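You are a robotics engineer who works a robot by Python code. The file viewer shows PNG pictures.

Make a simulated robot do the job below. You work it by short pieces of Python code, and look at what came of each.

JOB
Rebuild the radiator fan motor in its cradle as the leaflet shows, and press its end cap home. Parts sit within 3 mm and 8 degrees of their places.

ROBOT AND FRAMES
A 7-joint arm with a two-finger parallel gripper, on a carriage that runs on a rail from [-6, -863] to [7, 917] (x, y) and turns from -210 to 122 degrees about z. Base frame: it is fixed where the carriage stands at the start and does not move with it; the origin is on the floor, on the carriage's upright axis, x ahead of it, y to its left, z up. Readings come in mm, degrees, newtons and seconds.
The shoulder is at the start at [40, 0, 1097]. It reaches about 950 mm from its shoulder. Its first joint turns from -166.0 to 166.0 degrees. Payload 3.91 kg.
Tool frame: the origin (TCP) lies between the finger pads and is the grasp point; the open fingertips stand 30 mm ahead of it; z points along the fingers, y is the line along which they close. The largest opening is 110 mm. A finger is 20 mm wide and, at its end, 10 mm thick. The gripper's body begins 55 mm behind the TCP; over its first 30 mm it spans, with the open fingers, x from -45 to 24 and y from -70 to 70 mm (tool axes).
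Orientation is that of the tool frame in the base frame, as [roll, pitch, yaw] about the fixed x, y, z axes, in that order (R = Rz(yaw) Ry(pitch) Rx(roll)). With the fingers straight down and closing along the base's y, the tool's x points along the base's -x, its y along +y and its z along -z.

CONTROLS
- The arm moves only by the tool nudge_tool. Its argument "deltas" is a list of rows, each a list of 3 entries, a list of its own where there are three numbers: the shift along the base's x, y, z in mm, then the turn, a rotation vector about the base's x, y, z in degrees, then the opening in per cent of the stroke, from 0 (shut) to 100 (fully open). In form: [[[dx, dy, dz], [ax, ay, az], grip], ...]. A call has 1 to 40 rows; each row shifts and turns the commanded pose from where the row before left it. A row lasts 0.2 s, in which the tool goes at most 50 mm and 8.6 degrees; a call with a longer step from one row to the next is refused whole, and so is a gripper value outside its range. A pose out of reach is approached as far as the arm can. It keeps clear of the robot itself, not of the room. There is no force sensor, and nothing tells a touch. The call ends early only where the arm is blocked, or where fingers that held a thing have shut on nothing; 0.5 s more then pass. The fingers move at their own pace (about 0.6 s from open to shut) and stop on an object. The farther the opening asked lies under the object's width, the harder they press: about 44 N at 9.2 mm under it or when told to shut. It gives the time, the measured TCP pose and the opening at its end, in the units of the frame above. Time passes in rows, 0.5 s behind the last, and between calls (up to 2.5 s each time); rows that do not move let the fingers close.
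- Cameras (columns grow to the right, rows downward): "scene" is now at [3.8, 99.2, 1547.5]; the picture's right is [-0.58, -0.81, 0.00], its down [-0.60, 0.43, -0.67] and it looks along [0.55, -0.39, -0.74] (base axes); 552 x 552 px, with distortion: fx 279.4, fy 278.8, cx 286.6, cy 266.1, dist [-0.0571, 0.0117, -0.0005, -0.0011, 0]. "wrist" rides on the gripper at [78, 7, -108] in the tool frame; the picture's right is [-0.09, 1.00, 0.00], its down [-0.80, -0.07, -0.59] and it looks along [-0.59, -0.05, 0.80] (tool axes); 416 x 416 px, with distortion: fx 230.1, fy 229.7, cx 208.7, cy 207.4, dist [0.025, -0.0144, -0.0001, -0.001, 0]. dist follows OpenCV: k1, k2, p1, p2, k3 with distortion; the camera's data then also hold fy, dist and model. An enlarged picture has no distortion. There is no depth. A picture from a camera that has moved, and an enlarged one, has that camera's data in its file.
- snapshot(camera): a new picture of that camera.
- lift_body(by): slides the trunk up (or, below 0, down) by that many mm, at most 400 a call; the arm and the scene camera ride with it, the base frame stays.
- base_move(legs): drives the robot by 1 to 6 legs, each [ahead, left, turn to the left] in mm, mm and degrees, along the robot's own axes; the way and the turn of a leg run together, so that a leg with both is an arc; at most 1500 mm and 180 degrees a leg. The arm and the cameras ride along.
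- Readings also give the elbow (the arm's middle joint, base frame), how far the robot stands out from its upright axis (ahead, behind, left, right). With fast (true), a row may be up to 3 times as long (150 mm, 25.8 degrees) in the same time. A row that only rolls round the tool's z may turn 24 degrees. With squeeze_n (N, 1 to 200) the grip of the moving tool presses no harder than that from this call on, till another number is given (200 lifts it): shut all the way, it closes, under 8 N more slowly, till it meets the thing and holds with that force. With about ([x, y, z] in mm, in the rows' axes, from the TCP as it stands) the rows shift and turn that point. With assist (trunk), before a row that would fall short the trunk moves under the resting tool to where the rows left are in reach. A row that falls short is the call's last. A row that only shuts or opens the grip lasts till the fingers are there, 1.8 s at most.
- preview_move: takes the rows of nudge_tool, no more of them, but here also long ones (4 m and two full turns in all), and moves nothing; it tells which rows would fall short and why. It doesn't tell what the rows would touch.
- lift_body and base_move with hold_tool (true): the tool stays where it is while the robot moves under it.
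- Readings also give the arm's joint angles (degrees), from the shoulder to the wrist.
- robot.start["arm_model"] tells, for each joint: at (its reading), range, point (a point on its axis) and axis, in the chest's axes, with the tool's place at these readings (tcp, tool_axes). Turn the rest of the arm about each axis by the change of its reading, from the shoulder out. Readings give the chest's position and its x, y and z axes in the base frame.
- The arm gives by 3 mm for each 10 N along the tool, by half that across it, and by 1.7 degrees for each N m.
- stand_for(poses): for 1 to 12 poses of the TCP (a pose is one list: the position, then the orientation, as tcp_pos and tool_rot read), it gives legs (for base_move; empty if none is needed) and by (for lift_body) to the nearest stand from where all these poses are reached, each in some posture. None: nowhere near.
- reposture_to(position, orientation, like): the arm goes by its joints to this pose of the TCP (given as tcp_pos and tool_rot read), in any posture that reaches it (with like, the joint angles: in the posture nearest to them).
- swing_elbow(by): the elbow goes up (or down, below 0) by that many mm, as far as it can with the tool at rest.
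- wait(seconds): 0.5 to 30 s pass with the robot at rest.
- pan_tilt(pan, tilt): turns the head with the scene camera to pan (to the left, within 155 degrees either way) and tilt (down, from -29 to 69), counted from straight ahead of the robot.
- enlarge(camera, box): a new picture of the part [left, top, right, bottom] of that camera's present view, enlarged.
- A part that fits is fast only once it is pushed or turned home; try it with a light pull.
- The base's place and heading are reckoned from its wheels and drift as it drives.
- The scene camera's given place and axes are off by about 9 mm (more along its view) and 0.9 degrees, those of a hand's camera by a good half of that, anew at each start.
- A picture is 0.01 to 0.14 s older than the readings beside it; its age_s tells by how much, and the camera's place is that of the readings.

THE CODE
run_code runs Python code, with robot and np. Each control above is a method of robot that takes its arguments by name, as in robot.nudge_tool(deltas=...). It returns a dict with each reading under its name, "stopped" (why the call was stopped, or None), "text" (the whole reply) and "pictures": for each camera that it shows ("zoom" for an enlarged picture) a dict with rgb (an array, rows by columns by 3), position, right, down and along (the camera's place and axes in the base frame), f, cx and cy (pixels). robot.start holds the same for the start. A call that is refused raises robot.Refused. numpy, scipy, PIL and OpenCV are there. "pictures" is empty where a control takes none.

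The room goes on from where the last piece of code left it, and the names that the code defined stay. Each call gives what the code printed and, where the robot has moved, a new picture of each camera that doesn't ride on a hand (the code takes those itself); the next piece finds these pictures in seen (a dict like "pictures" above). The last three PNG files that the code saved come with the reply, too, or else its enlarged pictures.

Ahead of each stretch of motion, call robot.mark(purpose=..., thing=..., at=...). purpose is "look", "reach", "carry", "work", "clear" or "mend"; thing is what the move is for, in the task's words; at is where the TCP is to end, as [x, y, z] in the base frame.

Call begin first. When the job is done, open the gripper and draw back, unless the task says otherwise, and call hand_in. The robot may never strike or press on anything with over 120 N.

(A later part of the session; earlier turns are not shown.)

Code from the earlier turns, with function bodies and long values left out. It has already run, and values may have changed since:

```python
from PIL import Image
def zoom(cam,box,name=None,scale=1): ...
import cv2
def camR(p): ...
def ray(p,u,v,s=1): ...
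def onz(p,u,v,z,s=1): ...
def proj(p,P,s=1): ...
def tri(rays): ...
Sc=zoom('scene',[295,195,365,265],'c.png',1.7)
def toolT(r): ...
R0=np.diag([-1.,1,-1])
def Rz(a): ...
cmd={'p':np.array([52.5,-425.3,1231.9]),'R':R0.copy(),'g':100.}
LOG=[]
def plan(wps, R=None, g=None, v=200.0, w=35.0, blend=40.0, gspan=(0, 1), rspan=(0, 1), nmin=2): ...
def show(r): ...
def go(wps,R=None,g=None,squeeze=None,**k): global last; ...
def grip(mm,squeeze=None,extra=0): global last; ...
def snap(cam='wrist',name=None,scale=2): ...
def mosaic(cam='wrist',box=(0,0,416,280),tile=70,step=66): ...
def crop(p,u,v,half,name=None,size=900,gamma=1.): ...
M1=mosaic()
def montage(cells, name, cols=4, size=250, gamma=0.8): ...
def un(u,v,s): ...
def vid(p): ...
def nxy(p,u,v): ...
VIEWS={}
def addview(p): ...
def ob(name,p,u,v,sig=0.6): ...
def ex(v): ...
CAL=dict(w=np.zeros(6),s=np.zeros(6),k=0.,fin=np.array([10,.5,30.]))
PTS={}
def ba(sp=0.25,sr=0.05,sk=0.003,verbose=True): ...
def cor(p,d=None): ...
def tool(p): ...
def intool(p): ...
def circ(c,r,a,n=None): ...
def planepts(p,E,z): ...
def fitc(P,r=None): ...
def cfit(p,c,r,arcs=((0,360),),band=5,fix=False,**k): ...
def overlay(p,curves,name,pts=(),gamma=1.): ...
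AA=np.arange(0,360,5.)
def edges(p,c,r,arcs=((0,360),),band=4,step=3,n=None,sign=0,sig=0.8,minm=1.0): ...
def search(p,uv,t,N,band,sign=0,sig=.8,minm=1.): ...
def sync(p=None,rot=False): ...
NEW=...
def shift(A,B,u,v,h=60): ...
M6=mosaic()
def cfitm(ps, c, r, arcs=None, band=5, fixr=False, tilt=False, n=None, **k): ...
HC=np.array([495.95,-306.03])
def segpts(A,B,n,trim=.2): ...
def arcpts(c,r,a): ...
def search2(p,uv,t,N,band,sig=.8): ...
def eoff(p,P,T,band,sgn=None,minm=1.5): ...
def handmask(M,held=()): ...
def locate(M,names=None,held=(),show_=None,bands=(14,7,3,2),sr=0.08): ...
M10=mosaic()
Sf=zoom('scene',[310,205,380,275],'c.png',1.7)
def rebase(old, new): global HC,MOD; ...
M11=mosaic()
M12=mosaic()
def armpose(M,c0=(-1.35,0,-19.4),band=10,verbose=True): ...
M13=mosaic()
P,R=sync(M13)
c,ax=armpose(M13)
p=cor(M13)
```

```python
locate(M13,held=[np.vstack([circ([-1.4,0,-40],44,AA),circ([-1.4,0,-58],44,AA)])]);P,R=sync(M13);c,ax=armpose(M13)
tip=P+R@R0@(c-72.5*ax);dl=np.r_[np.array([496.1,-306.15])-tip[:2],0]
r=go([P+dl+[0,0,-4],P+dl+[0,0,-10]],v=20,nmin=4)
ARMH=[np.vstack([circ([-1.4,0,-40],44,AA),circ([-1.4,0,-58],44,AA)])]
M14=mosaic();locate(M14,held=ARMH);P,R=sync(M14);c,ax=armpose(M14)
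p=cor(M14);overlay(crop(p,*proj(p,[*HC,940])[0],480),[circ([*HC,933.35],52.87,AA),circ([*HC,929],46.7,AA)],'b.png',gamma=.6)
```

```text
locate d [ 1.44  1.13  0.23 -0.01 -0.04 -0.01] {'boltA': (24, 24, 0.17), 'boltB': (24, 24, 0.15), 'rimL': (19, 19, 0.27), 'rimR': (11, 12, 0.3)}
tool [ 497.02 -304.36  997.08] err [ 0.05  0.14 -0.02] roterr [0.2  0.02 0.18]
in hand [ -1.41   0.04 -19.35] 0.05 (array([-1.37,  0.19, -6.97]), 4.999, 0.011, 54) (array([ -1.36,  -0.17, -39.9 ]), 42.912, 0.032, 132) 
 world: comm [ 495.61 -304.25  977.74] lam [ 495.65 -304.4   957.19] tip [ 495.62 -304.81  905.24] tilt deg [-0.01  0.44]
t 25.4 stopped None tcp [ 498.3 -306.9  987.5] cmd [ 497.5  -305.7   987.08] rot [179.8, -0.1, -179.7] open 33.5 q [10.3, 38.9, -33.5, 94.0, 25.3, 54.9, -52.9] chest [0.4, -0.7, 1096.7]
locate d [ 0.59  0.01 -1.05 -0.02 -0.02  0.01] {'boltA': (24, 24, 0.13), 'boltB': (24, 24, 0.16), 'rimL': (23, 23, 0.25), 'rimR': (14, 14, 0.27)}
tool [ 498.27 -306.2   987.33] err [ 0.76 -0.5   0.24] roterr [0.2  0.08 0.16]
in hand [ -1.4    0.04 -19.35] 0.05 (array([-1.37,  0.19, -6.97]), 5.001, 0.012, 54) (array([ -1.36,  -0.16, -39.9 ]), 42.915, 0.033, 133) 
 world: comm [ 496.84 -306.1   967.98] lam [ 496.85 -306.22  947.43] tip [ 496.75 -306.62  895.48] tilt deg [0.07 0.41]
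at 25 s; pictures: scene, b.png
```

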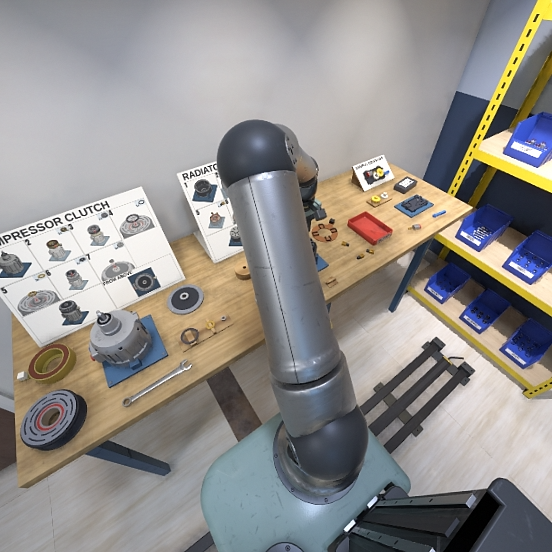

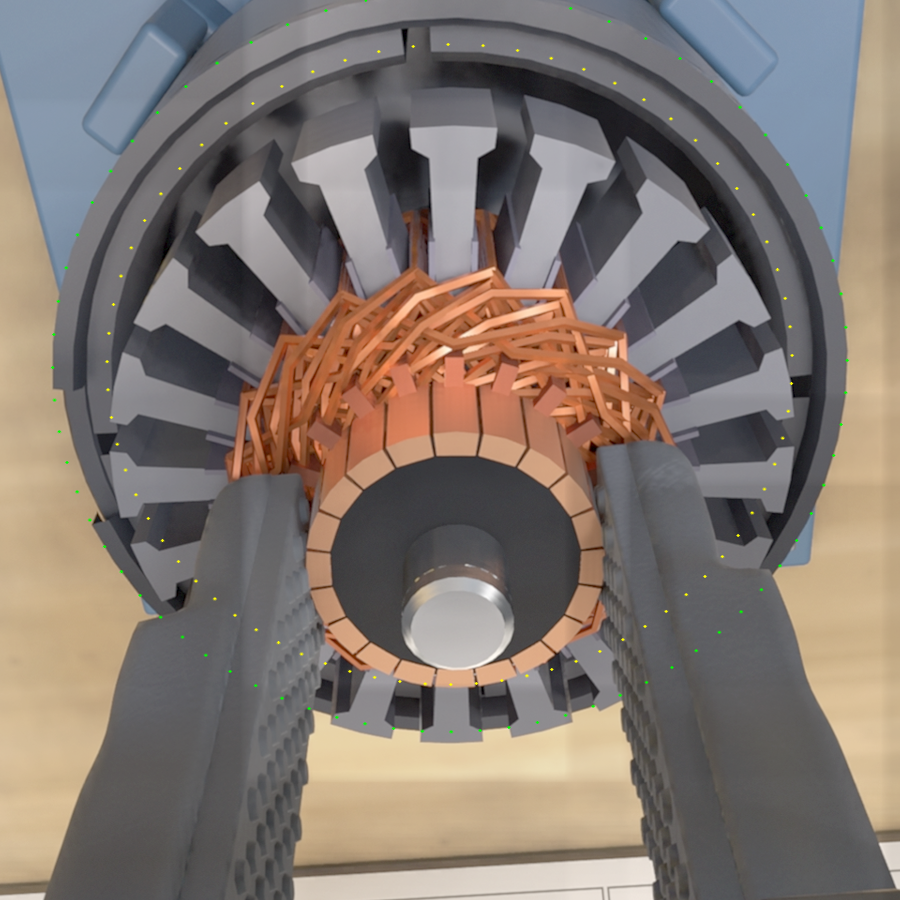

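```python
dl=np.array([-.35,.3,0])
r=go([P+dl+[0,0,-1.5],P+dl+[0,0,-7.5]],v=12,nmin=4)
M15=mosaic();locate(M15,held=ARMH);P,R=sync(M15);c,ax=armpose(M15)
p=cor(M15);overlay(crop(p,*proj(p,[*HC,940])[0],480),[circ([*HC,933.35],52.87,AA),circ([*HC,929],46.7,AA)],'b.png',gamma=.6)
```

```text
t 26.6 stopped None tcp [ 497.3 -307.4  980.6] cmd [ 497.92 -305.9   979.83] rot [179.6, -0.1, -179.8] open 33.5 q [10.7, 39.5, -33.1, 94.2, 25.6, 54.4, -53.2] chest [0.4, -0.6, 1096.6]
locate d [-0.77  0.44 -0.87  0.05  0.06 -0.03] {'boltA': (24, 24, 0.16), 'boltB': (24, 24, 0.09), 'rimL': (24, 24, 0.31), 'rimR': (13, 13, 0.28)}
tool [ 498.   -307.1   980.68] err [ 0.08 -1.2   0.85] roterr [0.36 0.08 0.14]
in hand [ -1.4    0.04 -19.36] 0.05 (array([-1.36,  0.19, -6.98]), 5.002, 0.009, 54) (array([ -1.35,  -0.16, -39.91]), 42.932, 0.028, 130) 
 world: comm [ 496.57 -306.94  961.33] lam [ 496.59 -307.01  940.77] tip [ 496.49 -307.25  888.83] tilt deg [0.06 0.25]
at 27 s; pictures: scene, b.png
```

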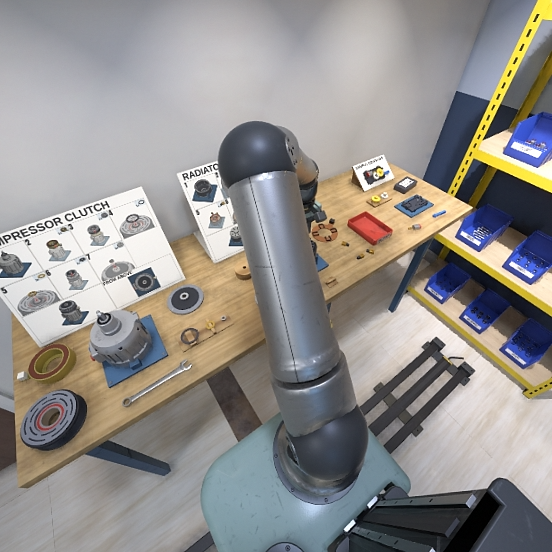

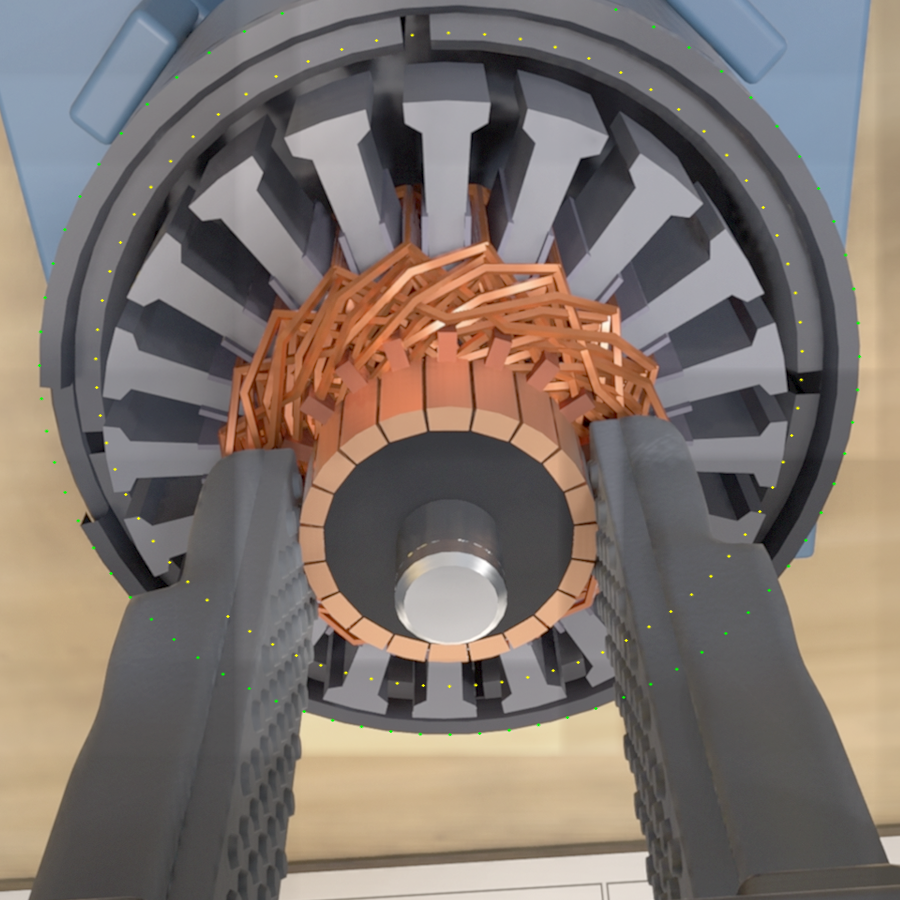

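```python
dl=np.array([-.3,.6,0])
r=go([P+dl+[0,0,-4],P+dl+[0,0,-22.5]],v=22,nmin=4)
M16=mosaic();locate(M16,held=ARMH);P,R=sync(M16);c,ax=armpose(M16)
p=cor(M16);overlay(crop(p,*proj(p,[*HC,930])[0],560),[circ([*HC,933.35],52.87,AA),circ([*HC,929],46.7,AA)],'b.png',gamma=.6)
```

```text
t 28.3 stopped None tcp [ 498.8 -306.7  962.5] cmd [ 497.7  -306.5   958.18] rot [-179.9, -0.1, -180.0] open 33.5 q [11.0, 41.0, -32.2, 94.8, 26.2, 52.0, -53.4] chest [-1.2, 0.9, 1098.0]
locate d [ 1.53 -0.11  0.33 -0.13 -0.02  0.06] {'boltA': (24, 24, 0.16), 'boltB': (24, 24, 0.21), 'rimL': (22, 22, 0.33), 'rimR': (12, 12, 0.42)}
tool [ 498.63 -306.03  963.06] err [0.93 0.47 4.88] roterr [-0.13  0.06  0.1 ]
in hand [ -1.28   0.03 -19.5 ] 0.047 (array([-1.16,  0.16, -7.12]), 5.008, 0.012, 53) (array([ -1.28,  -0.14, -40.05]), 43.015, 0.027, 133) 
 world: comm [ 497.33 -306.05  943.57] lam [ 497.31 -306.27  923.02] tip [ 497.   -306.88  871.07] tilt deg [0.26 0.66]
at 28 s; pictures: scene, b.png
```

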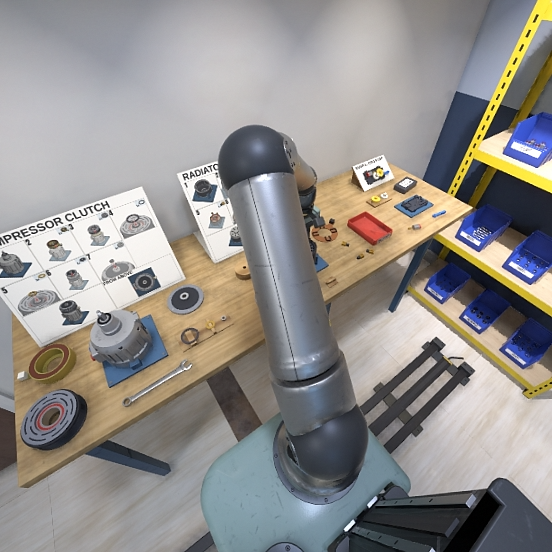

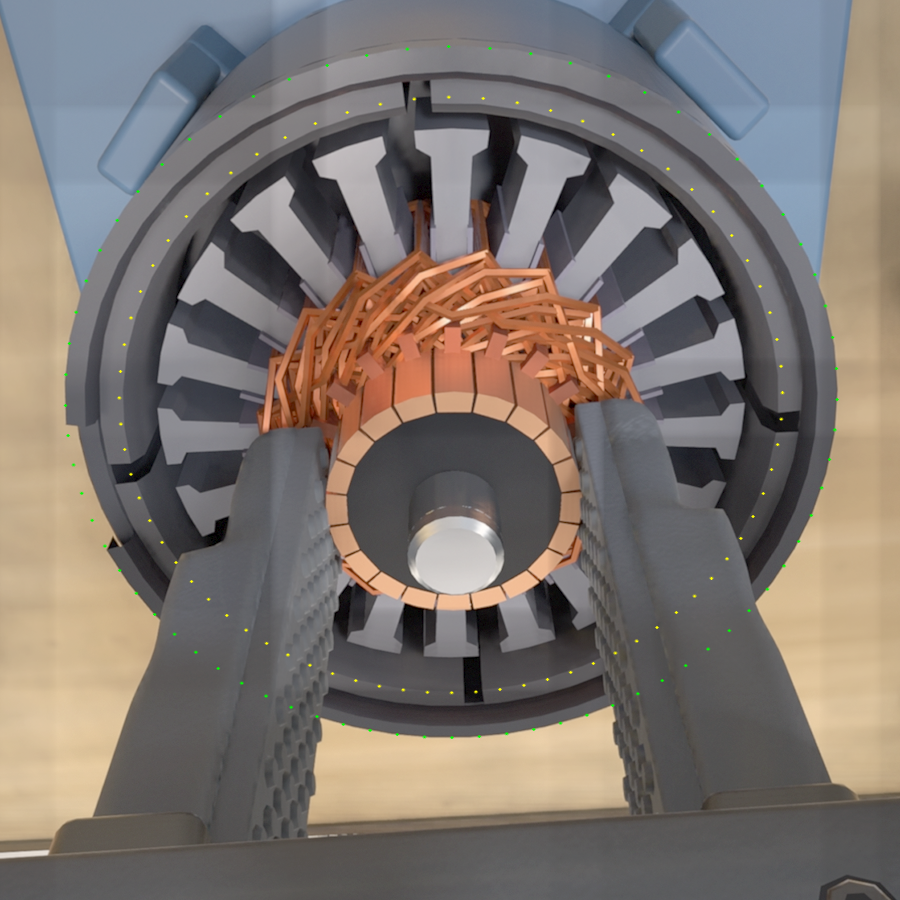

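```python
def rows(R_,squeeze=None):
    global last
    kw={} if squeeze is None else {'squeeze_n':squeeze}
    r=robot.nudge_tool(deltas=[[list(map(float,d)),[0,0,0],g/1.1] for d,g in R_],**kw)
    cmd['p']=cmd['p']+np.sum([d for d,g in R_],0);cmd['g']=R_[-1][1]/1.1;last=r;LOG.append((dict(cmd),r));show(r);return r
robot.mark(purpose='clear',thing='armature',at=[498,-306,963])
r=rows([([-.5,-.1,3.0],0),([0,0,1.5],50),([0,0,0],50)])
M17=mosaic();locate(M17,held=ARMH);P,R=sync(M17)
c,ax=armpose(M17,c0=R0@R.T@(np.array([496.8,-306.3,943.6])-P),band=16)
Image.fromarray(M17['rgb']).resize((1238,836),Image.LANCZOS).save('a.png')
A5=crop(M13,440,1150,310,'b.png',gamma=.6)
A6=crop(Sc,232,275,125,'c.png',gamma=.6)
```

```text
t 29.1 stopped None tcp [ 497.8 -305.4  962. ] cmd [ 498.13 -306.13  967.56] rot [-179.9, 0.0, -180.0] open 50.3 q [11.0, 40.8, -32.2, 95.2, 26.2, 51.7, -53.5] chest [-0.8, 0.7, 1097.6]
locate d [-0.16 -1.11 -1.37 -0.02  0.06 -0.07] {'boltA': (24, 24, 0.14), 'boltB': (24, 24, 0.1), 'rimL': (16, 16, 0.36), 'rimR': (10, 10, 0.32)}
tool [ 497.95 -305.89  962.03] err [-0.18  0.24 -5.53] roterr [-0.04  0.    0.07]
in hand [ -1.1   -0.61 -18.33] 0.035 (array([-1.11, -0.61, -5.95]), 4.98, 0.012, 54) (array([ -1.08,  -0.62, -38.88]), 42.902, 0.018, 137) 
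 world: comm [ 496.84 -306.52  943.7 ] lam [ 496.86 -306.55  923.15] tip [ 496.9  -306.61  871.2 ] tilt deg [-0.05  0.07]
at 29 s; pictures: scene, a.png, b.png, c.png
```

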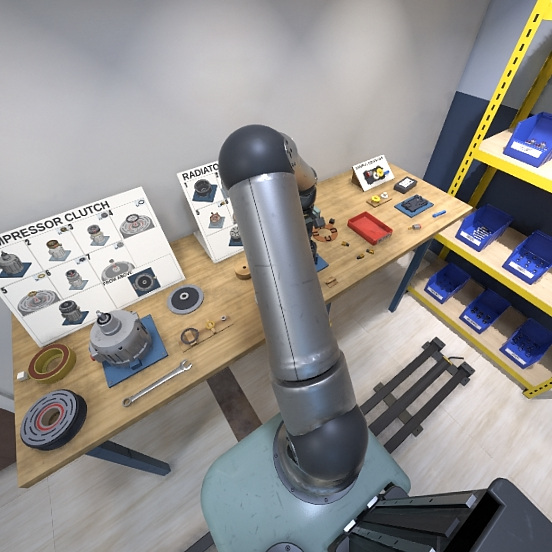

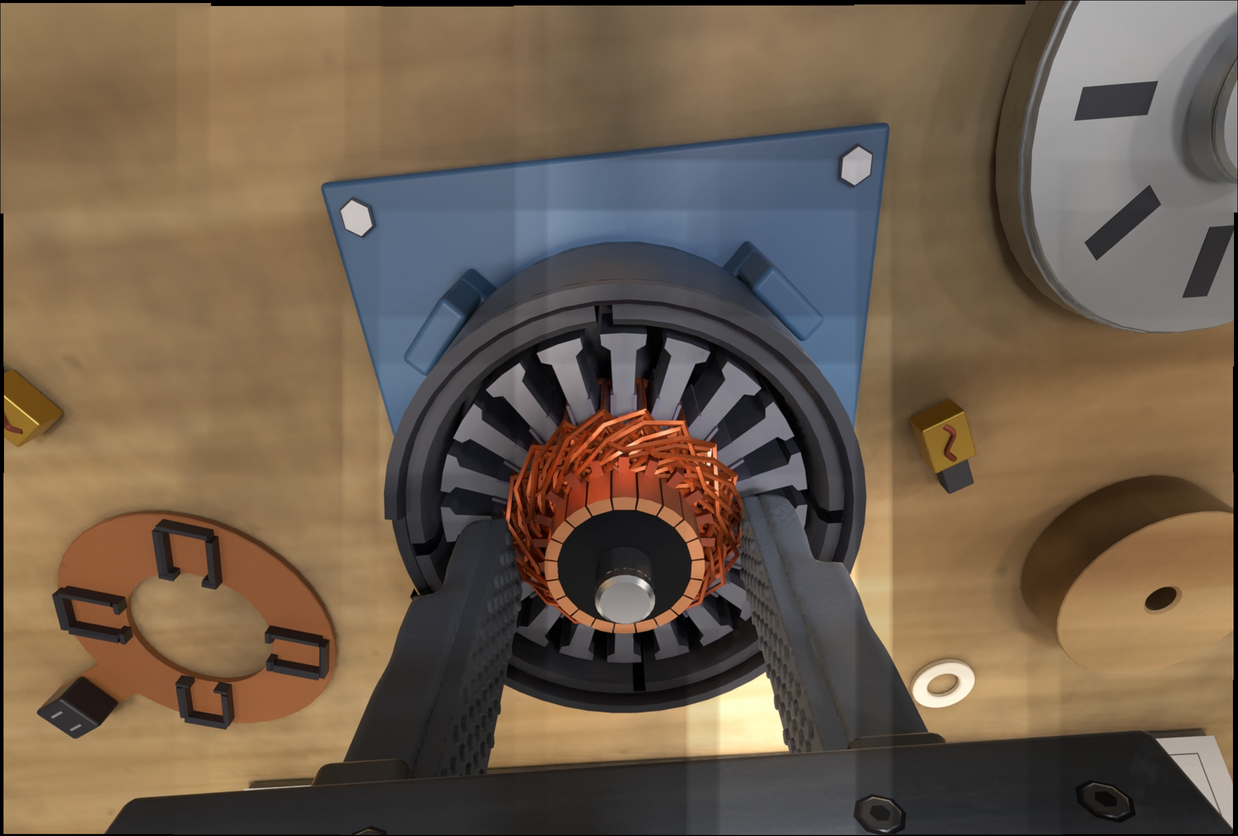

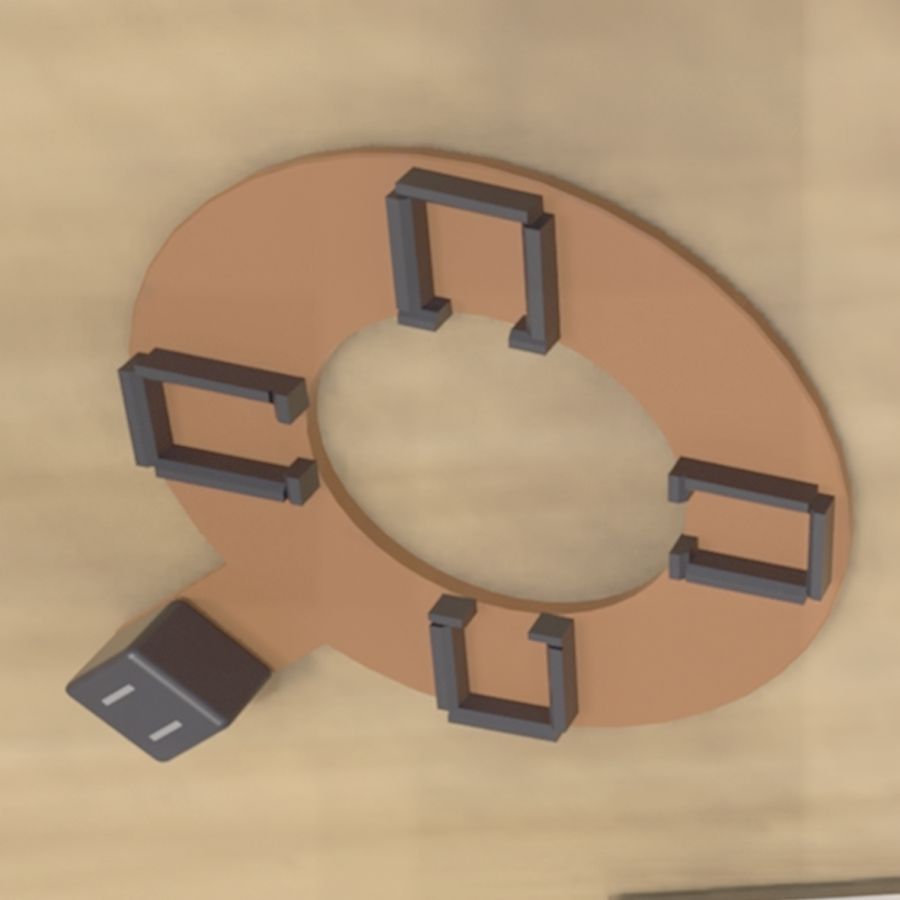

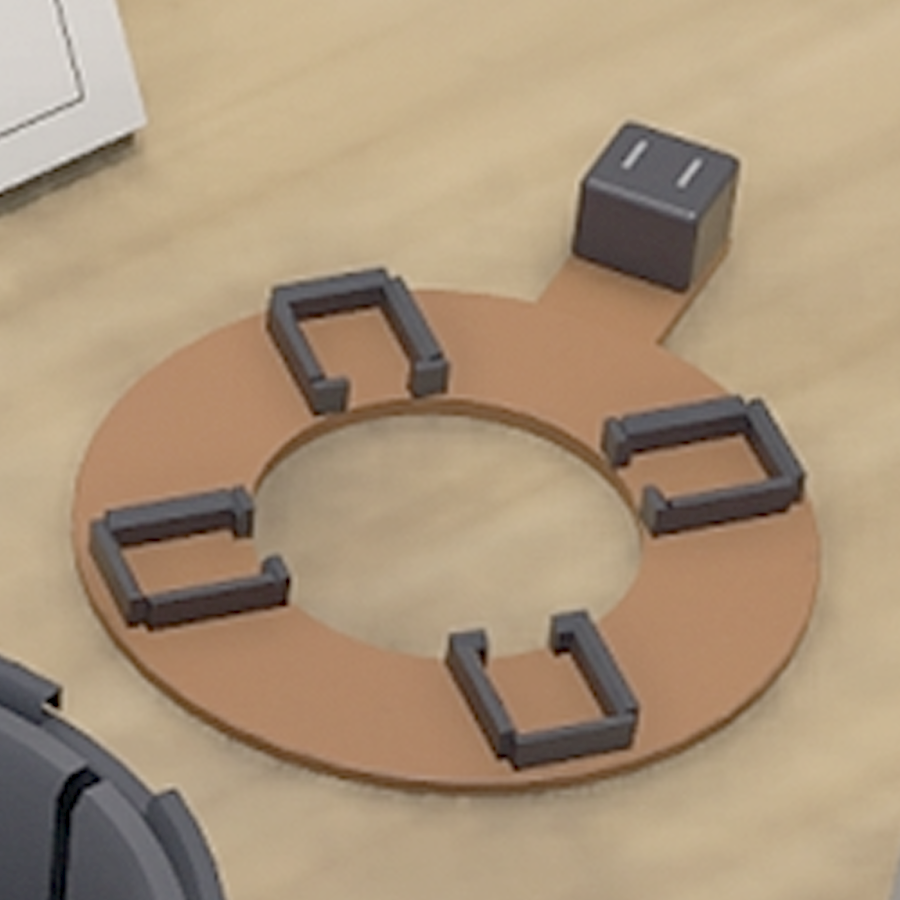

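```python
def ortho(p,c,half,z,name=None,size=900,yaw=0,gamma=.7):
    # plan view of the plane z: picture right = +y, down = +x (turned by yaw); returns a virtual camera
    R_=Rz(yaw);H=1e5;q=dict(position=np.array([c[0],c[1],z+H]),right=R_@[0,1.,0],down=R_@[1.,0,0],along=np.array([0,0,-1.]),f=H*size/(2*half),cx=size/2,cy=size/2,cor=True)
    U,V=np.meshgrid(np.arange(size),np.arange(size));Pw=planepts(q,np.c_[U.ravel(),V.ravel()].astype(float),z);uv=proj(p,Pw).astype(np.float32).reshape(size,size,2)
    im=cv2.remap(p['rgb'],uv[...,0],uv[...,1],cv2.INTER_CUBIC);q['rgb']=(255*(im/255.)**gamma).astype(np.uint8)
    if name: Image.fromarray(q['rgb']).save(name)
    return q
ps=[cor(M13),cor(M17),cor(M6),cor(M1),cor(Sc)]
c0=onz(cor(A5),505,462,861.2);print(c0)
sgn=np.array([-.5,1,0])
o=cfitm(ps,c0,49,[((15,55),),((15,55),),((15,55),),((20,65),),((-140,-110),(10,60))],band=14,sign=sgn);print(o)
i_=cfitm(ps,c0,26,[((90,160),(180,215)),((90,160),(180,215)),((90,160),(180,215)),((100,160),(180,250)),((90,160),(180,230))],band=12,sign=-sgn);print(i_)
print('pins',tri([ray(cor(A5),118,695),ray(cor(A6),689,172)]),tri([ray(cor(A5),166,731),ray(cor(A6),635,153)]))
print('holder corner',tri([ray(cor(A5),557,741),ray(cor(A6),272,288)]),tri([ray(cor(A5),822,600),ray(cor(A6),91,521)]))
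O1=ortho(cor(M13),c0+[8,-12,0],70,861.3,'a.png');O2=ortho(cor(M17),c0+[8,-12,0],70,877,'b.png');O3=ortho(cor(M6),HC,60,933.35,'c.png',gamma=.5)
```

```text
[ 558.7  -470.86  861.2 ]
(array([ 559.52, -471.73,  861.72]), 48.889, array([0., 0.]), 0.2, [14, 14, 14, 15, 27])
(array([ 559.51, -471.66,  862.2 ]), 25.813, array([0., 0.]), 0.33, [30, 31, 30, 40, 37])
pins (array([ 583.76, -533.83,  876.26]), [0.15, 0.15]) (array([ 591.89, -531.53,  875.26]), [0.19, 0.19])
holder corner (array([ 603.53, -478.1 ,  870.  ]), [0.01, 0.01]) (array([ 581.63, -429.21,  869.27]), [0.02, 0.02])
at 29 s; pictures: a.png, b.png, c.png
```

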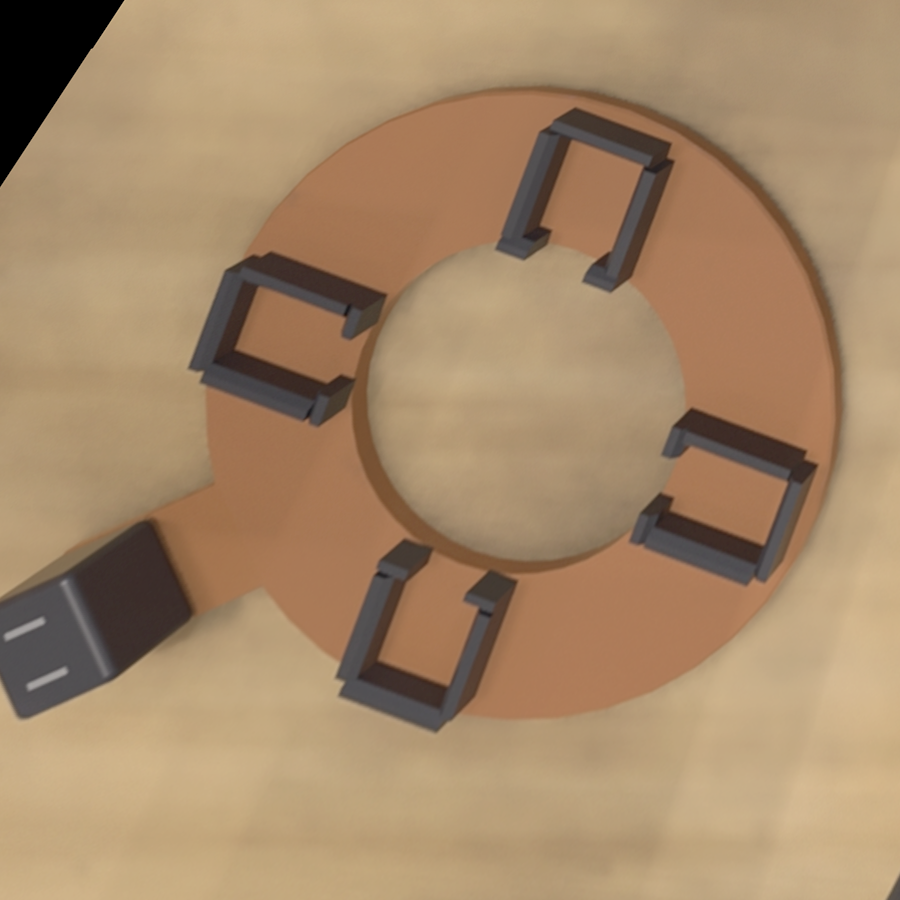

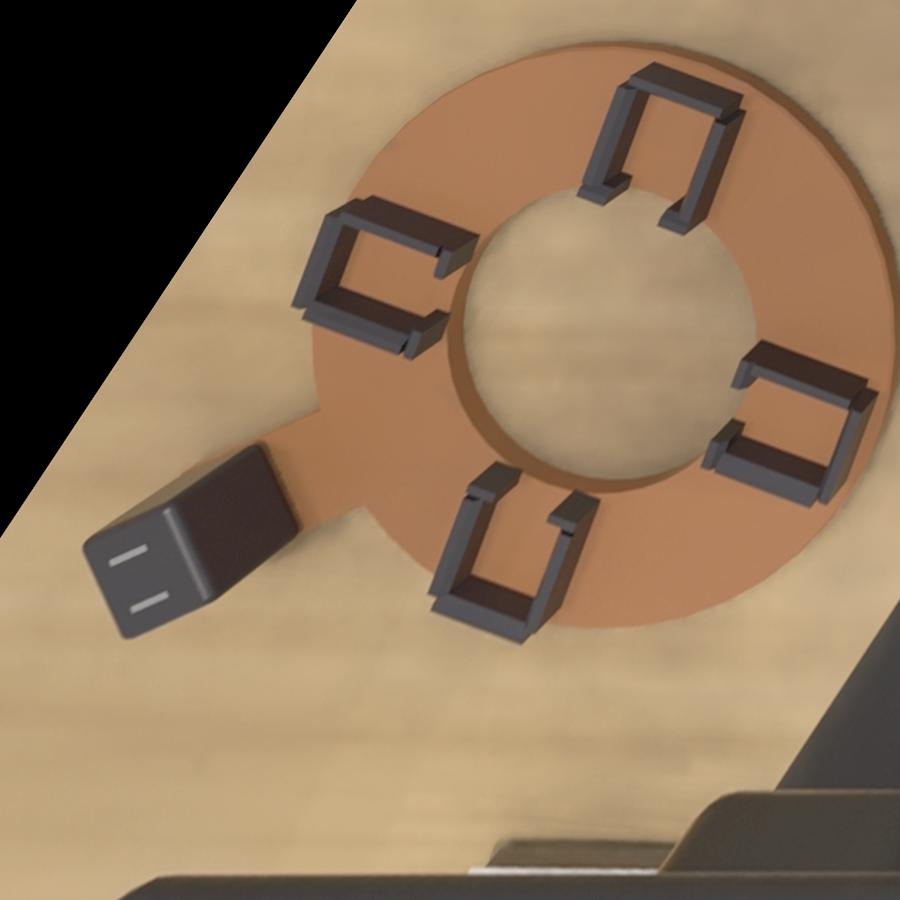

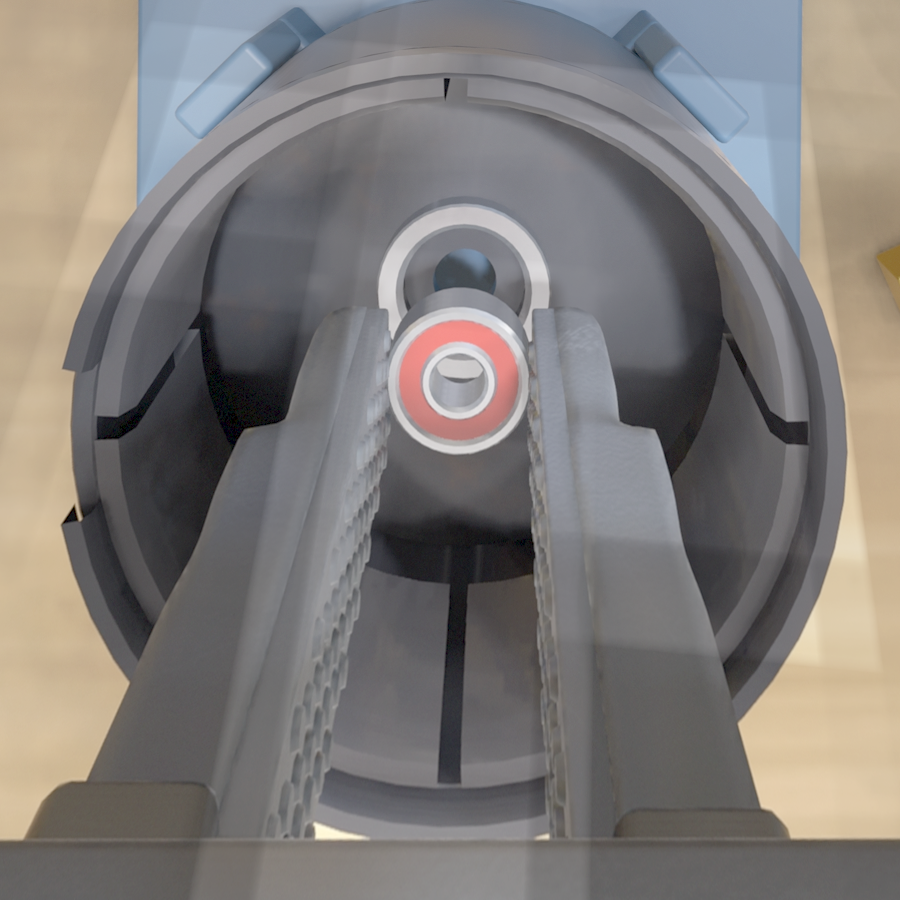

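```python
print('tray corners',onz(cor(Sf),505,208,890,1.7),onz(cor(Sf),497,283,859,1.7),onz(cor(Sf),840,543,859,1.7))
robot.mark(purpose='reach',thing='brush plate',at=[588,-532.2,896])
r=go([[498,-306,1025],[588,-532.2,1000],[588,-532.2,940]],R=Rz(25.3)@R0,g=36,v=170,blend=35,gspan=(.4,.8),rspan=(.15,.9))
M18=mosaic();P,R=sync(M18)
Image.fromarray(M18['rgb']).resize((1238,836),Image.LANCZOS).save('a.png')
O1=ortho(cor(M18),[588,-532.2],20,876,'b.png',yaw=25.3)
```

```text
tray corners [ 538.6  -564.82  890.  ] [ 540.54 -570.4   859.  ] [ 408.64 -569.36  859.  ]
Traceback (most recent call last):
  File "code37", line 4, in <module>
    r=go([[498,-306,1025],[588,-532.2,1000],[588,-532.2,940]],R=Rz(25.3)@R0,g=36,v=170,blend=35,gspan=(.4,.8),rspan=(.15,.9))
  File "code7", line 44, in go
    assert 'every row is in reach' in pv['text'],pv['text']
           ^^^^^^^^^^^^^^^^^^^^^^^^^^^^^^^^^^^^^
AssertionError: would fall short: row 10, 11 (row 10: the arm is stretched; short by 7.0 mm and 1.0 degrees; no clear posture reaches the last pose from here; it does with the tool turned by [-27.0, -13.0, 0.0] degrees about the base axes; with assist the robot looks for a place from which the rows are in reach)
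at 29 s; pictures: scene
```

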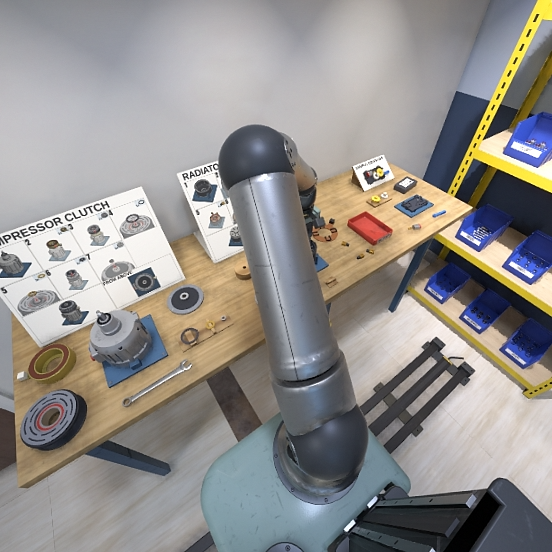

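```python
robot.mark(purpose='clear',thing='armature',at=[498,-306,1015])
r=go([[498,-306,1015]],v=120)
M18=mosaic();locate(M18);P,R=sync(M18)
robot.mark(purpose='reach',thing='brush plate',at=[588,-532.2,896])
r=robot.base_move(legs=[[0,-225,0]]);last=r;print(r['text'])
M19=mosaic();P,R=sync(M19)
Image.fromarray(M18['rgb']).resize((1238,836),Image.LANCZOS).save('a.png')
Image.fromarray(M19['rgb']).resize((1238,836),Image.LANCZOS).save('b.png')
```

```text
t 30.1 stopped None tcp [ 497.5 -306.3 1017.2] cmd [ 498. -306. 1015.] rot [-179.8, -0.1, -180.0] open 50.3 q [8.9, 36.7, -35.3, 93.2, 23.9, 57.9, -51.9] chest [-0.6, 0.3, 1097.8]
locate d [-0.07 -0.03 -0.32 -0.01  0.04 -0.04] {'boltA': (24, 24, 0.15), 'boltB': (24, 24, 0.13), 'rimL': (22, 22, 0.41), 'rimR': (12, 12, 0.34)}
tool [ 497.21 -305.71 1015.57] err [-0.79  0.29  0.57] roterr [-0.09  0.02  0.07]
t: 31.9
tcp_pos: [496.4, -524.1, 1016.6]
tool_rot: [-179.9, -0.1, -179.7]
opening: 50.3
joint angles: [8.9, 36.7, -35.3, 93.2, 24.0, 57.9, -51.9]
elbow: [283.1, -278.9, 1381.0]
trunk travel left (down, up): [-542.0, 48.0]
robot x, y, heading: [-5.0, -218.8, 0.1]
stands out: [554.0, 209.0, 1348.0, 854.0]
chest position: [-1.0, -219.9, 1097.8]
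chest axes: [[1.0, 0.0032, 0.0], [-0.0032, 1.0, 0.0001], [0.0, -0.0001, 1.0]]
head pan, tilt: [-35.4, 47.9]
tool [ 496.13 -523.58 1015.03] err [  -1.08 -217.87   -0.54] roterr [-0.05  0.06  0.3 ]
at 32 s; pictures: scene, a.png, b.png
```

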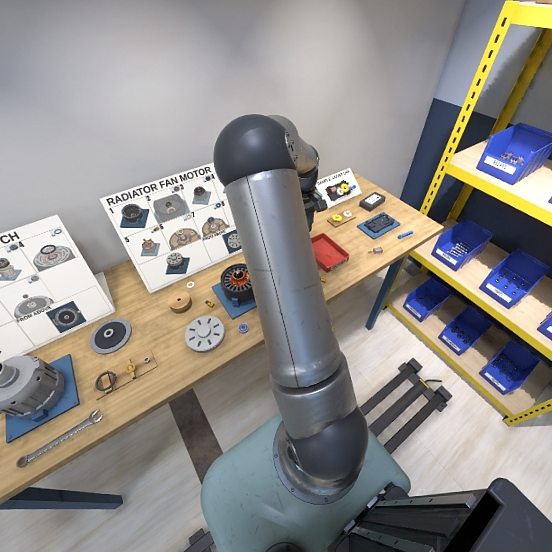

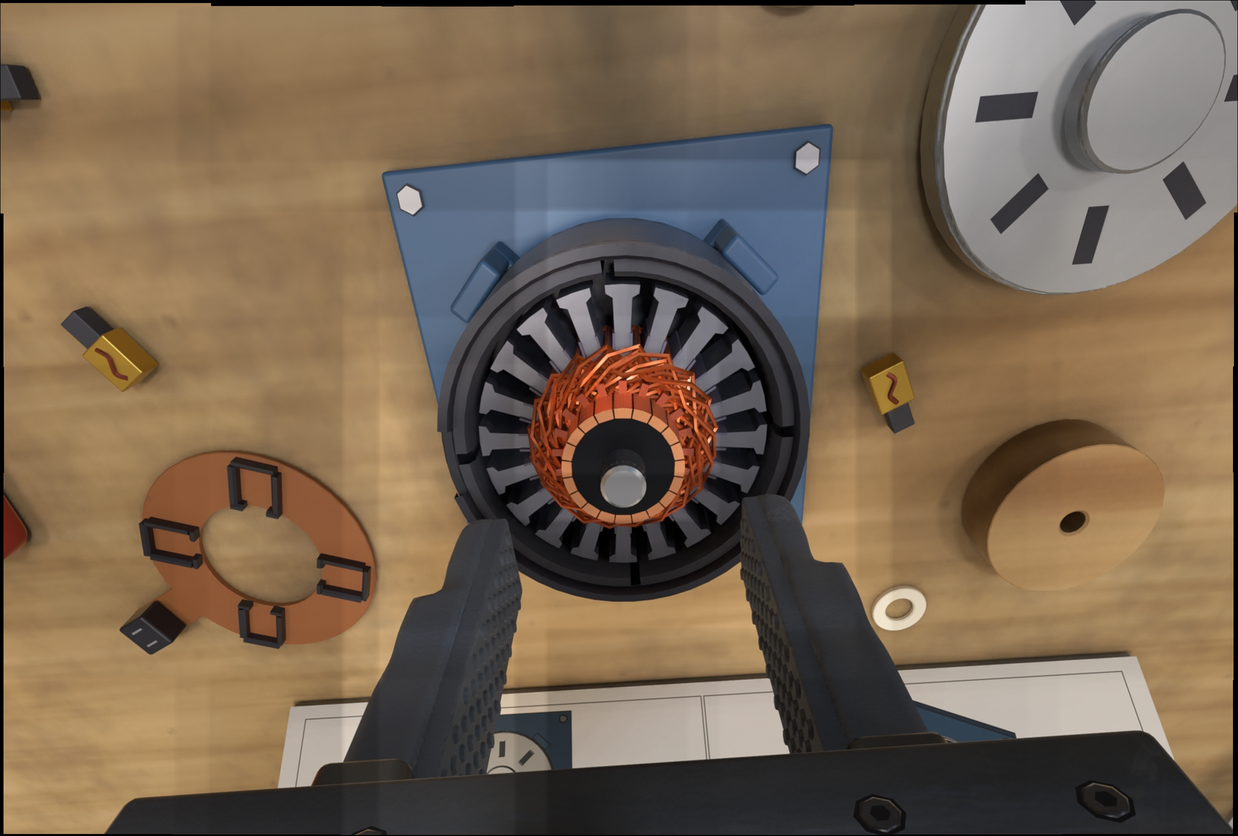

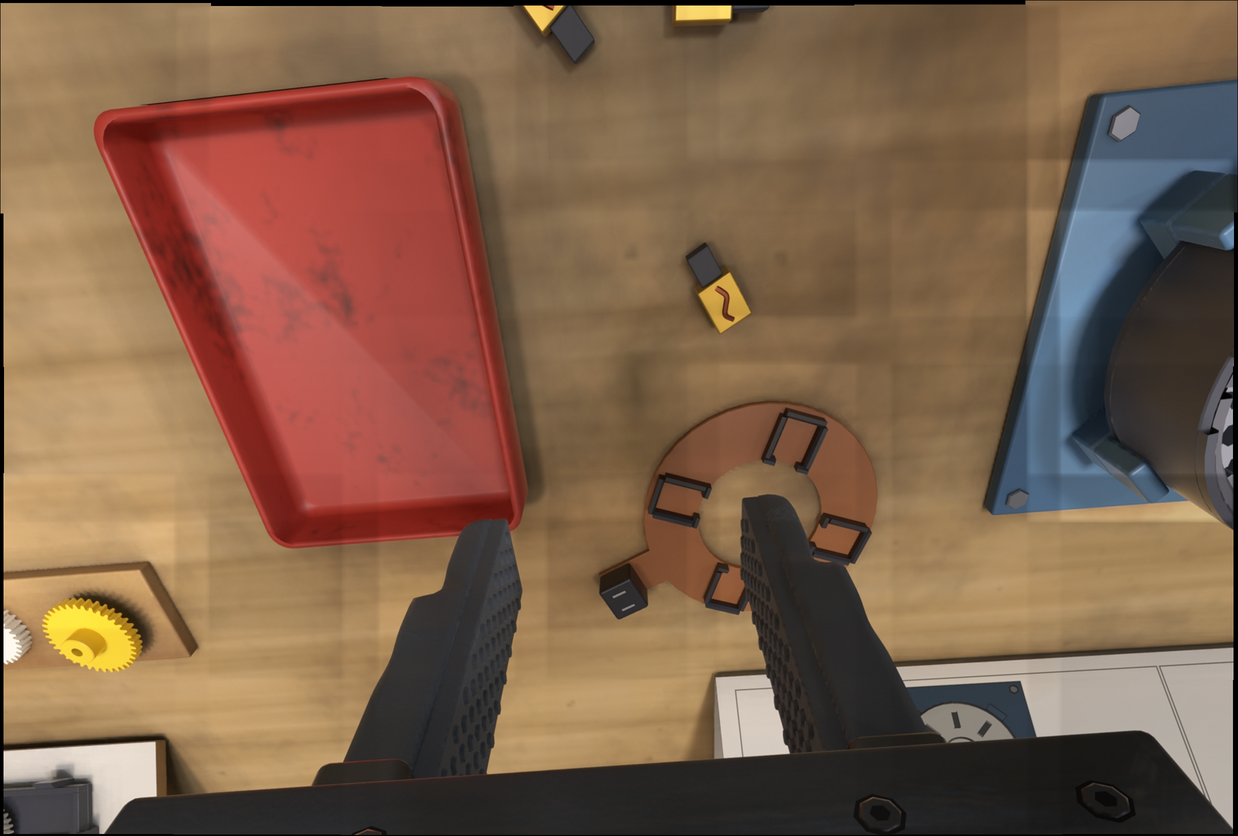

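```python
NEW['boltC']=np.array([557.5,-368.7,868.9])
cells=[]
for n in ('boltA','boltC','b3k','conn'): cells.append((M19,*proj(cor(M19),PTS.get(n,NEW.get(n)))[0],55,n))
for M in (M13,M18):
    for n,h in (('b3k',40),('conn',30),('b4a',35),('wash',70)): cells.append((M,*proj(cor(M),PTS[n])[0],h,n))
cells+=[(M13,*proj(cor(M13),PTS['lf'])[0],30,'lf'),(M18,*proj(cor(M18),PTS['lf'])[0],30,'lf'),(M18,611,1441,30,'lf2'),(M19,1472,1382,30,'lf2')]
Q1=montage(cells,'a.png',gamma=.7)
```

```text
at 32 s; pictures: a.png
```

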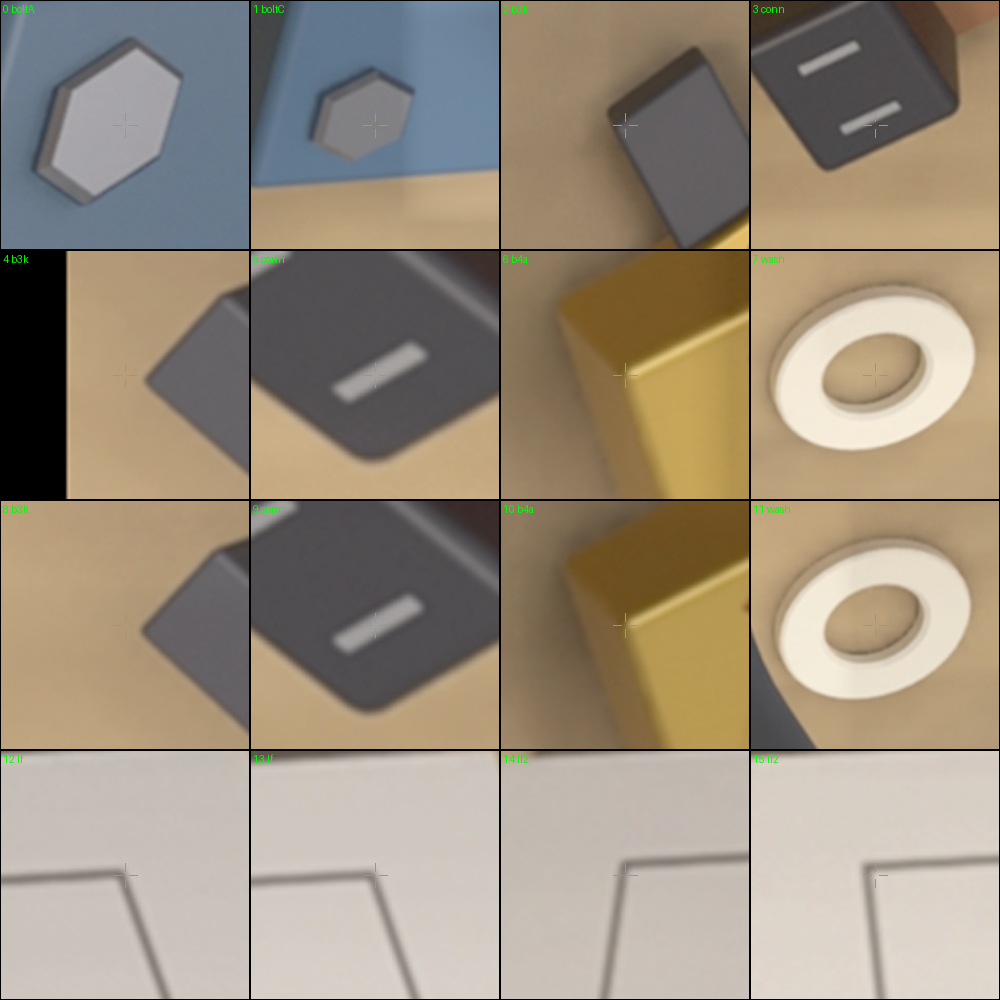

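```python
def addview(p):
    k=vid(p)
    if k not in VIEWS: VIEWS[k]=dict(pos=np.array(p['position'],float),R=camR(p),scene=p['position'][2]>1400,d=np.zeros(6))
    return k
def cor(p,d=None):
    if p.get('cor'): return p
    k=vid(p);scene=p['position'][2]>1400
    C=CAL['s'] if scene else CAL['w'];D=(VIEWS[k]['d'] if k in VIEWS else np.zeros(6)) if d is None else d
    R=camR(p);RR=ex(D[3:])@R@ex(C[3:]);q=dict(p)
    q.update(position=np.array(p['position'])+D[:3]+R@C[:3],right=RR[:,0],down=RR[:,1],along=RR[:,2],cor=True,f=p['f']*(1 if scene else 1+CAL['k']));return q
for M in (M13,M14,M15,M17,M18):
    for n in ('boltA','boltB','gL2','gR2'): ob(n,M,*proj(cor(M),PTS[n])[0],.7)
for n,i,u,v,s in [('boltA',0,116,122,.5),('boltC',1,366,118,.6),('b3k',2,610,119,.7),('conn',3,870,117,.5),('b3k',4,144,381,.7),('conn',5,379,372,.5),('b4a',6,626,375,.8),('wash',7,875,372,.6),
 ('b3k',8,141,631,.7),('conn',9,378,624,.5),('b4a',10,626,624,.8),('wash',11,876,623,.6),('lf',12,121,873,.4),('lf',13,372,874,.4),('lf2',14,624,863,.4),('lf2',15,867,867,.4)]: ob(n,Q1[i],u,v,s)
old=cor(M6);ba(sp=0.7,sr=0.08);rebase(old,cor(M6))
sync(M19)
cmd['R']=Rz(0.25)@R0
r=go([[588,-532.2,990],[588,-532.2,938]],R=Rz(25.3)@R0,g=32,v=130,blend=40,gspan=(.2,.8),rspan=(0,.9))
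M20=mosaic();P,R=sync(M20)
Image.fromarray(M20['rgb']).resize((1238,836),Image.LANCZOS).save('a.png')
O1=ortho(cor(M20),[588,-532.2],20,876,'b.png',yaw=25.3)
```

```text
cost 43.4 w [-1.27 -1.97  1.12  0.08 -0.3   0.5 ] sd [0.26 0.32 0.63 0.11 0.09 0.06] s [ 2.94  1.22  3.07 -0.08 -0.03  0.22] k 0.0007 0.0022 fin [ 9.64  0.72 30.  ]
[ -25.5 -417.4 1339.8] [ 0.26  0.03 -0.02 -0.01 -0.01  0.01]
[ 311.7 -414.3 1182.2] [-0.34  0.18  0.11  0.03  0.04 -0.04]
[ 334.9 -414.1 1051.7] [-0.   -0.34  0.01 -0.03  0.02 -0.01]
[   3.8   99.2 1547.5] [-0.01 -0.03 -0.03  0.   -0.   -0.  ]
[ 339.3 -419.1 1002.2] [-0.44 -0.84 -0.76  0.09  0.01  0.02]
[ 417.9 -298.5 1052.5] [ 0.67  0.07  0.16 -0.04 -0.03 -0.01]
[ 421.3 -299.4 1033.9] [-1.09 -0.5   0.11  0.01  0.01 -0.03]
[ 417.7 -299.  1028.3] [ 0.38  0.42  0.76  0.01 -0.01  0.01]
[ 417.5 -299.3 1027.8] [ 0.5   0.38  0.61 -0.   -0.02  0.02]
[ 483.2  -85.1 1124.3] [-0.38  0.09  0.13  0.02  0.02 -0.02]
[ 417.6 -299.1 1104.5] [ 1.19  1.1   0.6  -0.02 -0.07 -0.01]
[ 419.8 -299.8 1096.1] [ 0.46 -0.09 -0.7  -0.02 -0.02  0.02]
[ 420.9 -301.4 1089.3] [-0.95  0.4  -0.55  0.03  0.05 -0.02]
[ 419.2 -298.8 1070.4] [-0. -0.  0.  0.  0. -0.]
[ 420.1 -297.8 1071. ] [-0.36 -1.17 -1.06 -0.02  0.03 -0.05]
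[ 419.3 -298.6 1123.5] [-0.22 -0.08  0.04 -0.02  0.03 -0.04]
[ 418.2 -516.9 1122.7] [ 0.32  0.26  0.44  0.01 -0.05  0.15]
b1a [ 384.16 -546.36  870.41] [0.47 0.55 0.83]
b1c [ 396.93 -537.43  870.27] [0.48 0.55 0.84]
b2a [ 397.87 -500.38  870.67] [0.48 0.46 0.86]
b2c [ 398.77 -484.82  870.87] [0.51 0.47 0.97]
b3k [ 457.95 -499.03  868.46] [0.44 0.39 0.68]
b4a [ 503.5  -217.57  869.9 ] [0.47 0.34 0.73]
b4c [ 517.75 -211.4   869.74] [0.49 0.35 0.73]
b4k [ 526.2  -204.88  867.82] [0.5  0.36 0.74]
blue [ 384.42 -247.82  866.25] [0.46 0.44 0.89]
boltA [ 433.49 -367.81  869.03] [0.39 0.26 0.62]
boltB [ 434.59 -243.82  868.66] [0.4 0.3 0.7]
boltC [ 557.07 -368.8   869.45] [0.56 0.35 0.79]
boltD [ 558.59 -244.74  869.13] [0.62 0.69 1.21]
conn [ 590.03 -529.52  877.55] [0.57 0.48 0.79]
gL [ 498.52 -256.9   928.6 ] [0.62 0.38 0.91]
gL2 [ 495.06 -257.09  929.01] [0.43 0.27 0.64]
gR [ 497.36 -355.43  929.21] [0.47 0.26 0.68]
gR2 [ 494.31 -355.57  929.17] [0.41 0.24 0.61]
hole [ 570.39 -127.98  875.52] [ 9.12 10.18 10.52]
knot [ 455.19 -516.94  859.91] [0.93 0.78 1.42]
lf [655.82 -81.11 870.79] [0.79 0.61 0.94]
lf2 [ 648.12 -481.77  871.92] [0.65 0.46 0.84]
n1 [ 485.12 -358.13  933.5 ] [1.88 1.6  3.22]
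post [ 463.84 -349.97  904.48] [0.77 0.41 1.05]
rbase [ 386.37 -353.6   862.92] [0.43 0.35 0.88]
rbase2 [ 354.73 -353.27  862.67] [0.4  0.35 0.9 ]
red [ 415.35 -425.93  865.39] [0.51 0.3  0.98]
rest [ 366.72 -353.25  870.37] [0.4  0.33 0.82]
top [571.74 -95.25 943.85] [0.91 0.53 1.56]
wash [ 615.46 -188.37  861.64] [0.65 0.41 0.82]
big []
fing [-0.36 -0.02 -0.16  0.27  0.28 -0.07 -0.37  0.42 -0.01 -0.25  0.17 -0.47 -0.25  0.8   0.5  -0.89  0.29  0.86  0.22 -0.76]
HC [ 495.95 -306.34  920.25]
tool [ 496.56 -523.1  1015.54] err [0.43 0.48 0.51] roterr [-0.04  0.01  0.44]
t 34.0 stopped None tcp [ 587.9 -532.7  937.9] cmd [ 588.  -532.2  938. ] rot [-180.0, 0.0, -154.7] open 32.4 q [15.5, 51.9, -24.6, 75.0, 22.6, 57.7, -68.8] chest [-2.2, -220.2, 1097.6]
tool [ 587.54 -532.27  937.62] err [-0.46 -0.07 -0.38] roterr [-0.19 -0.08  0.07]
at 34 s; pictures: scene, a.png, b.png
```

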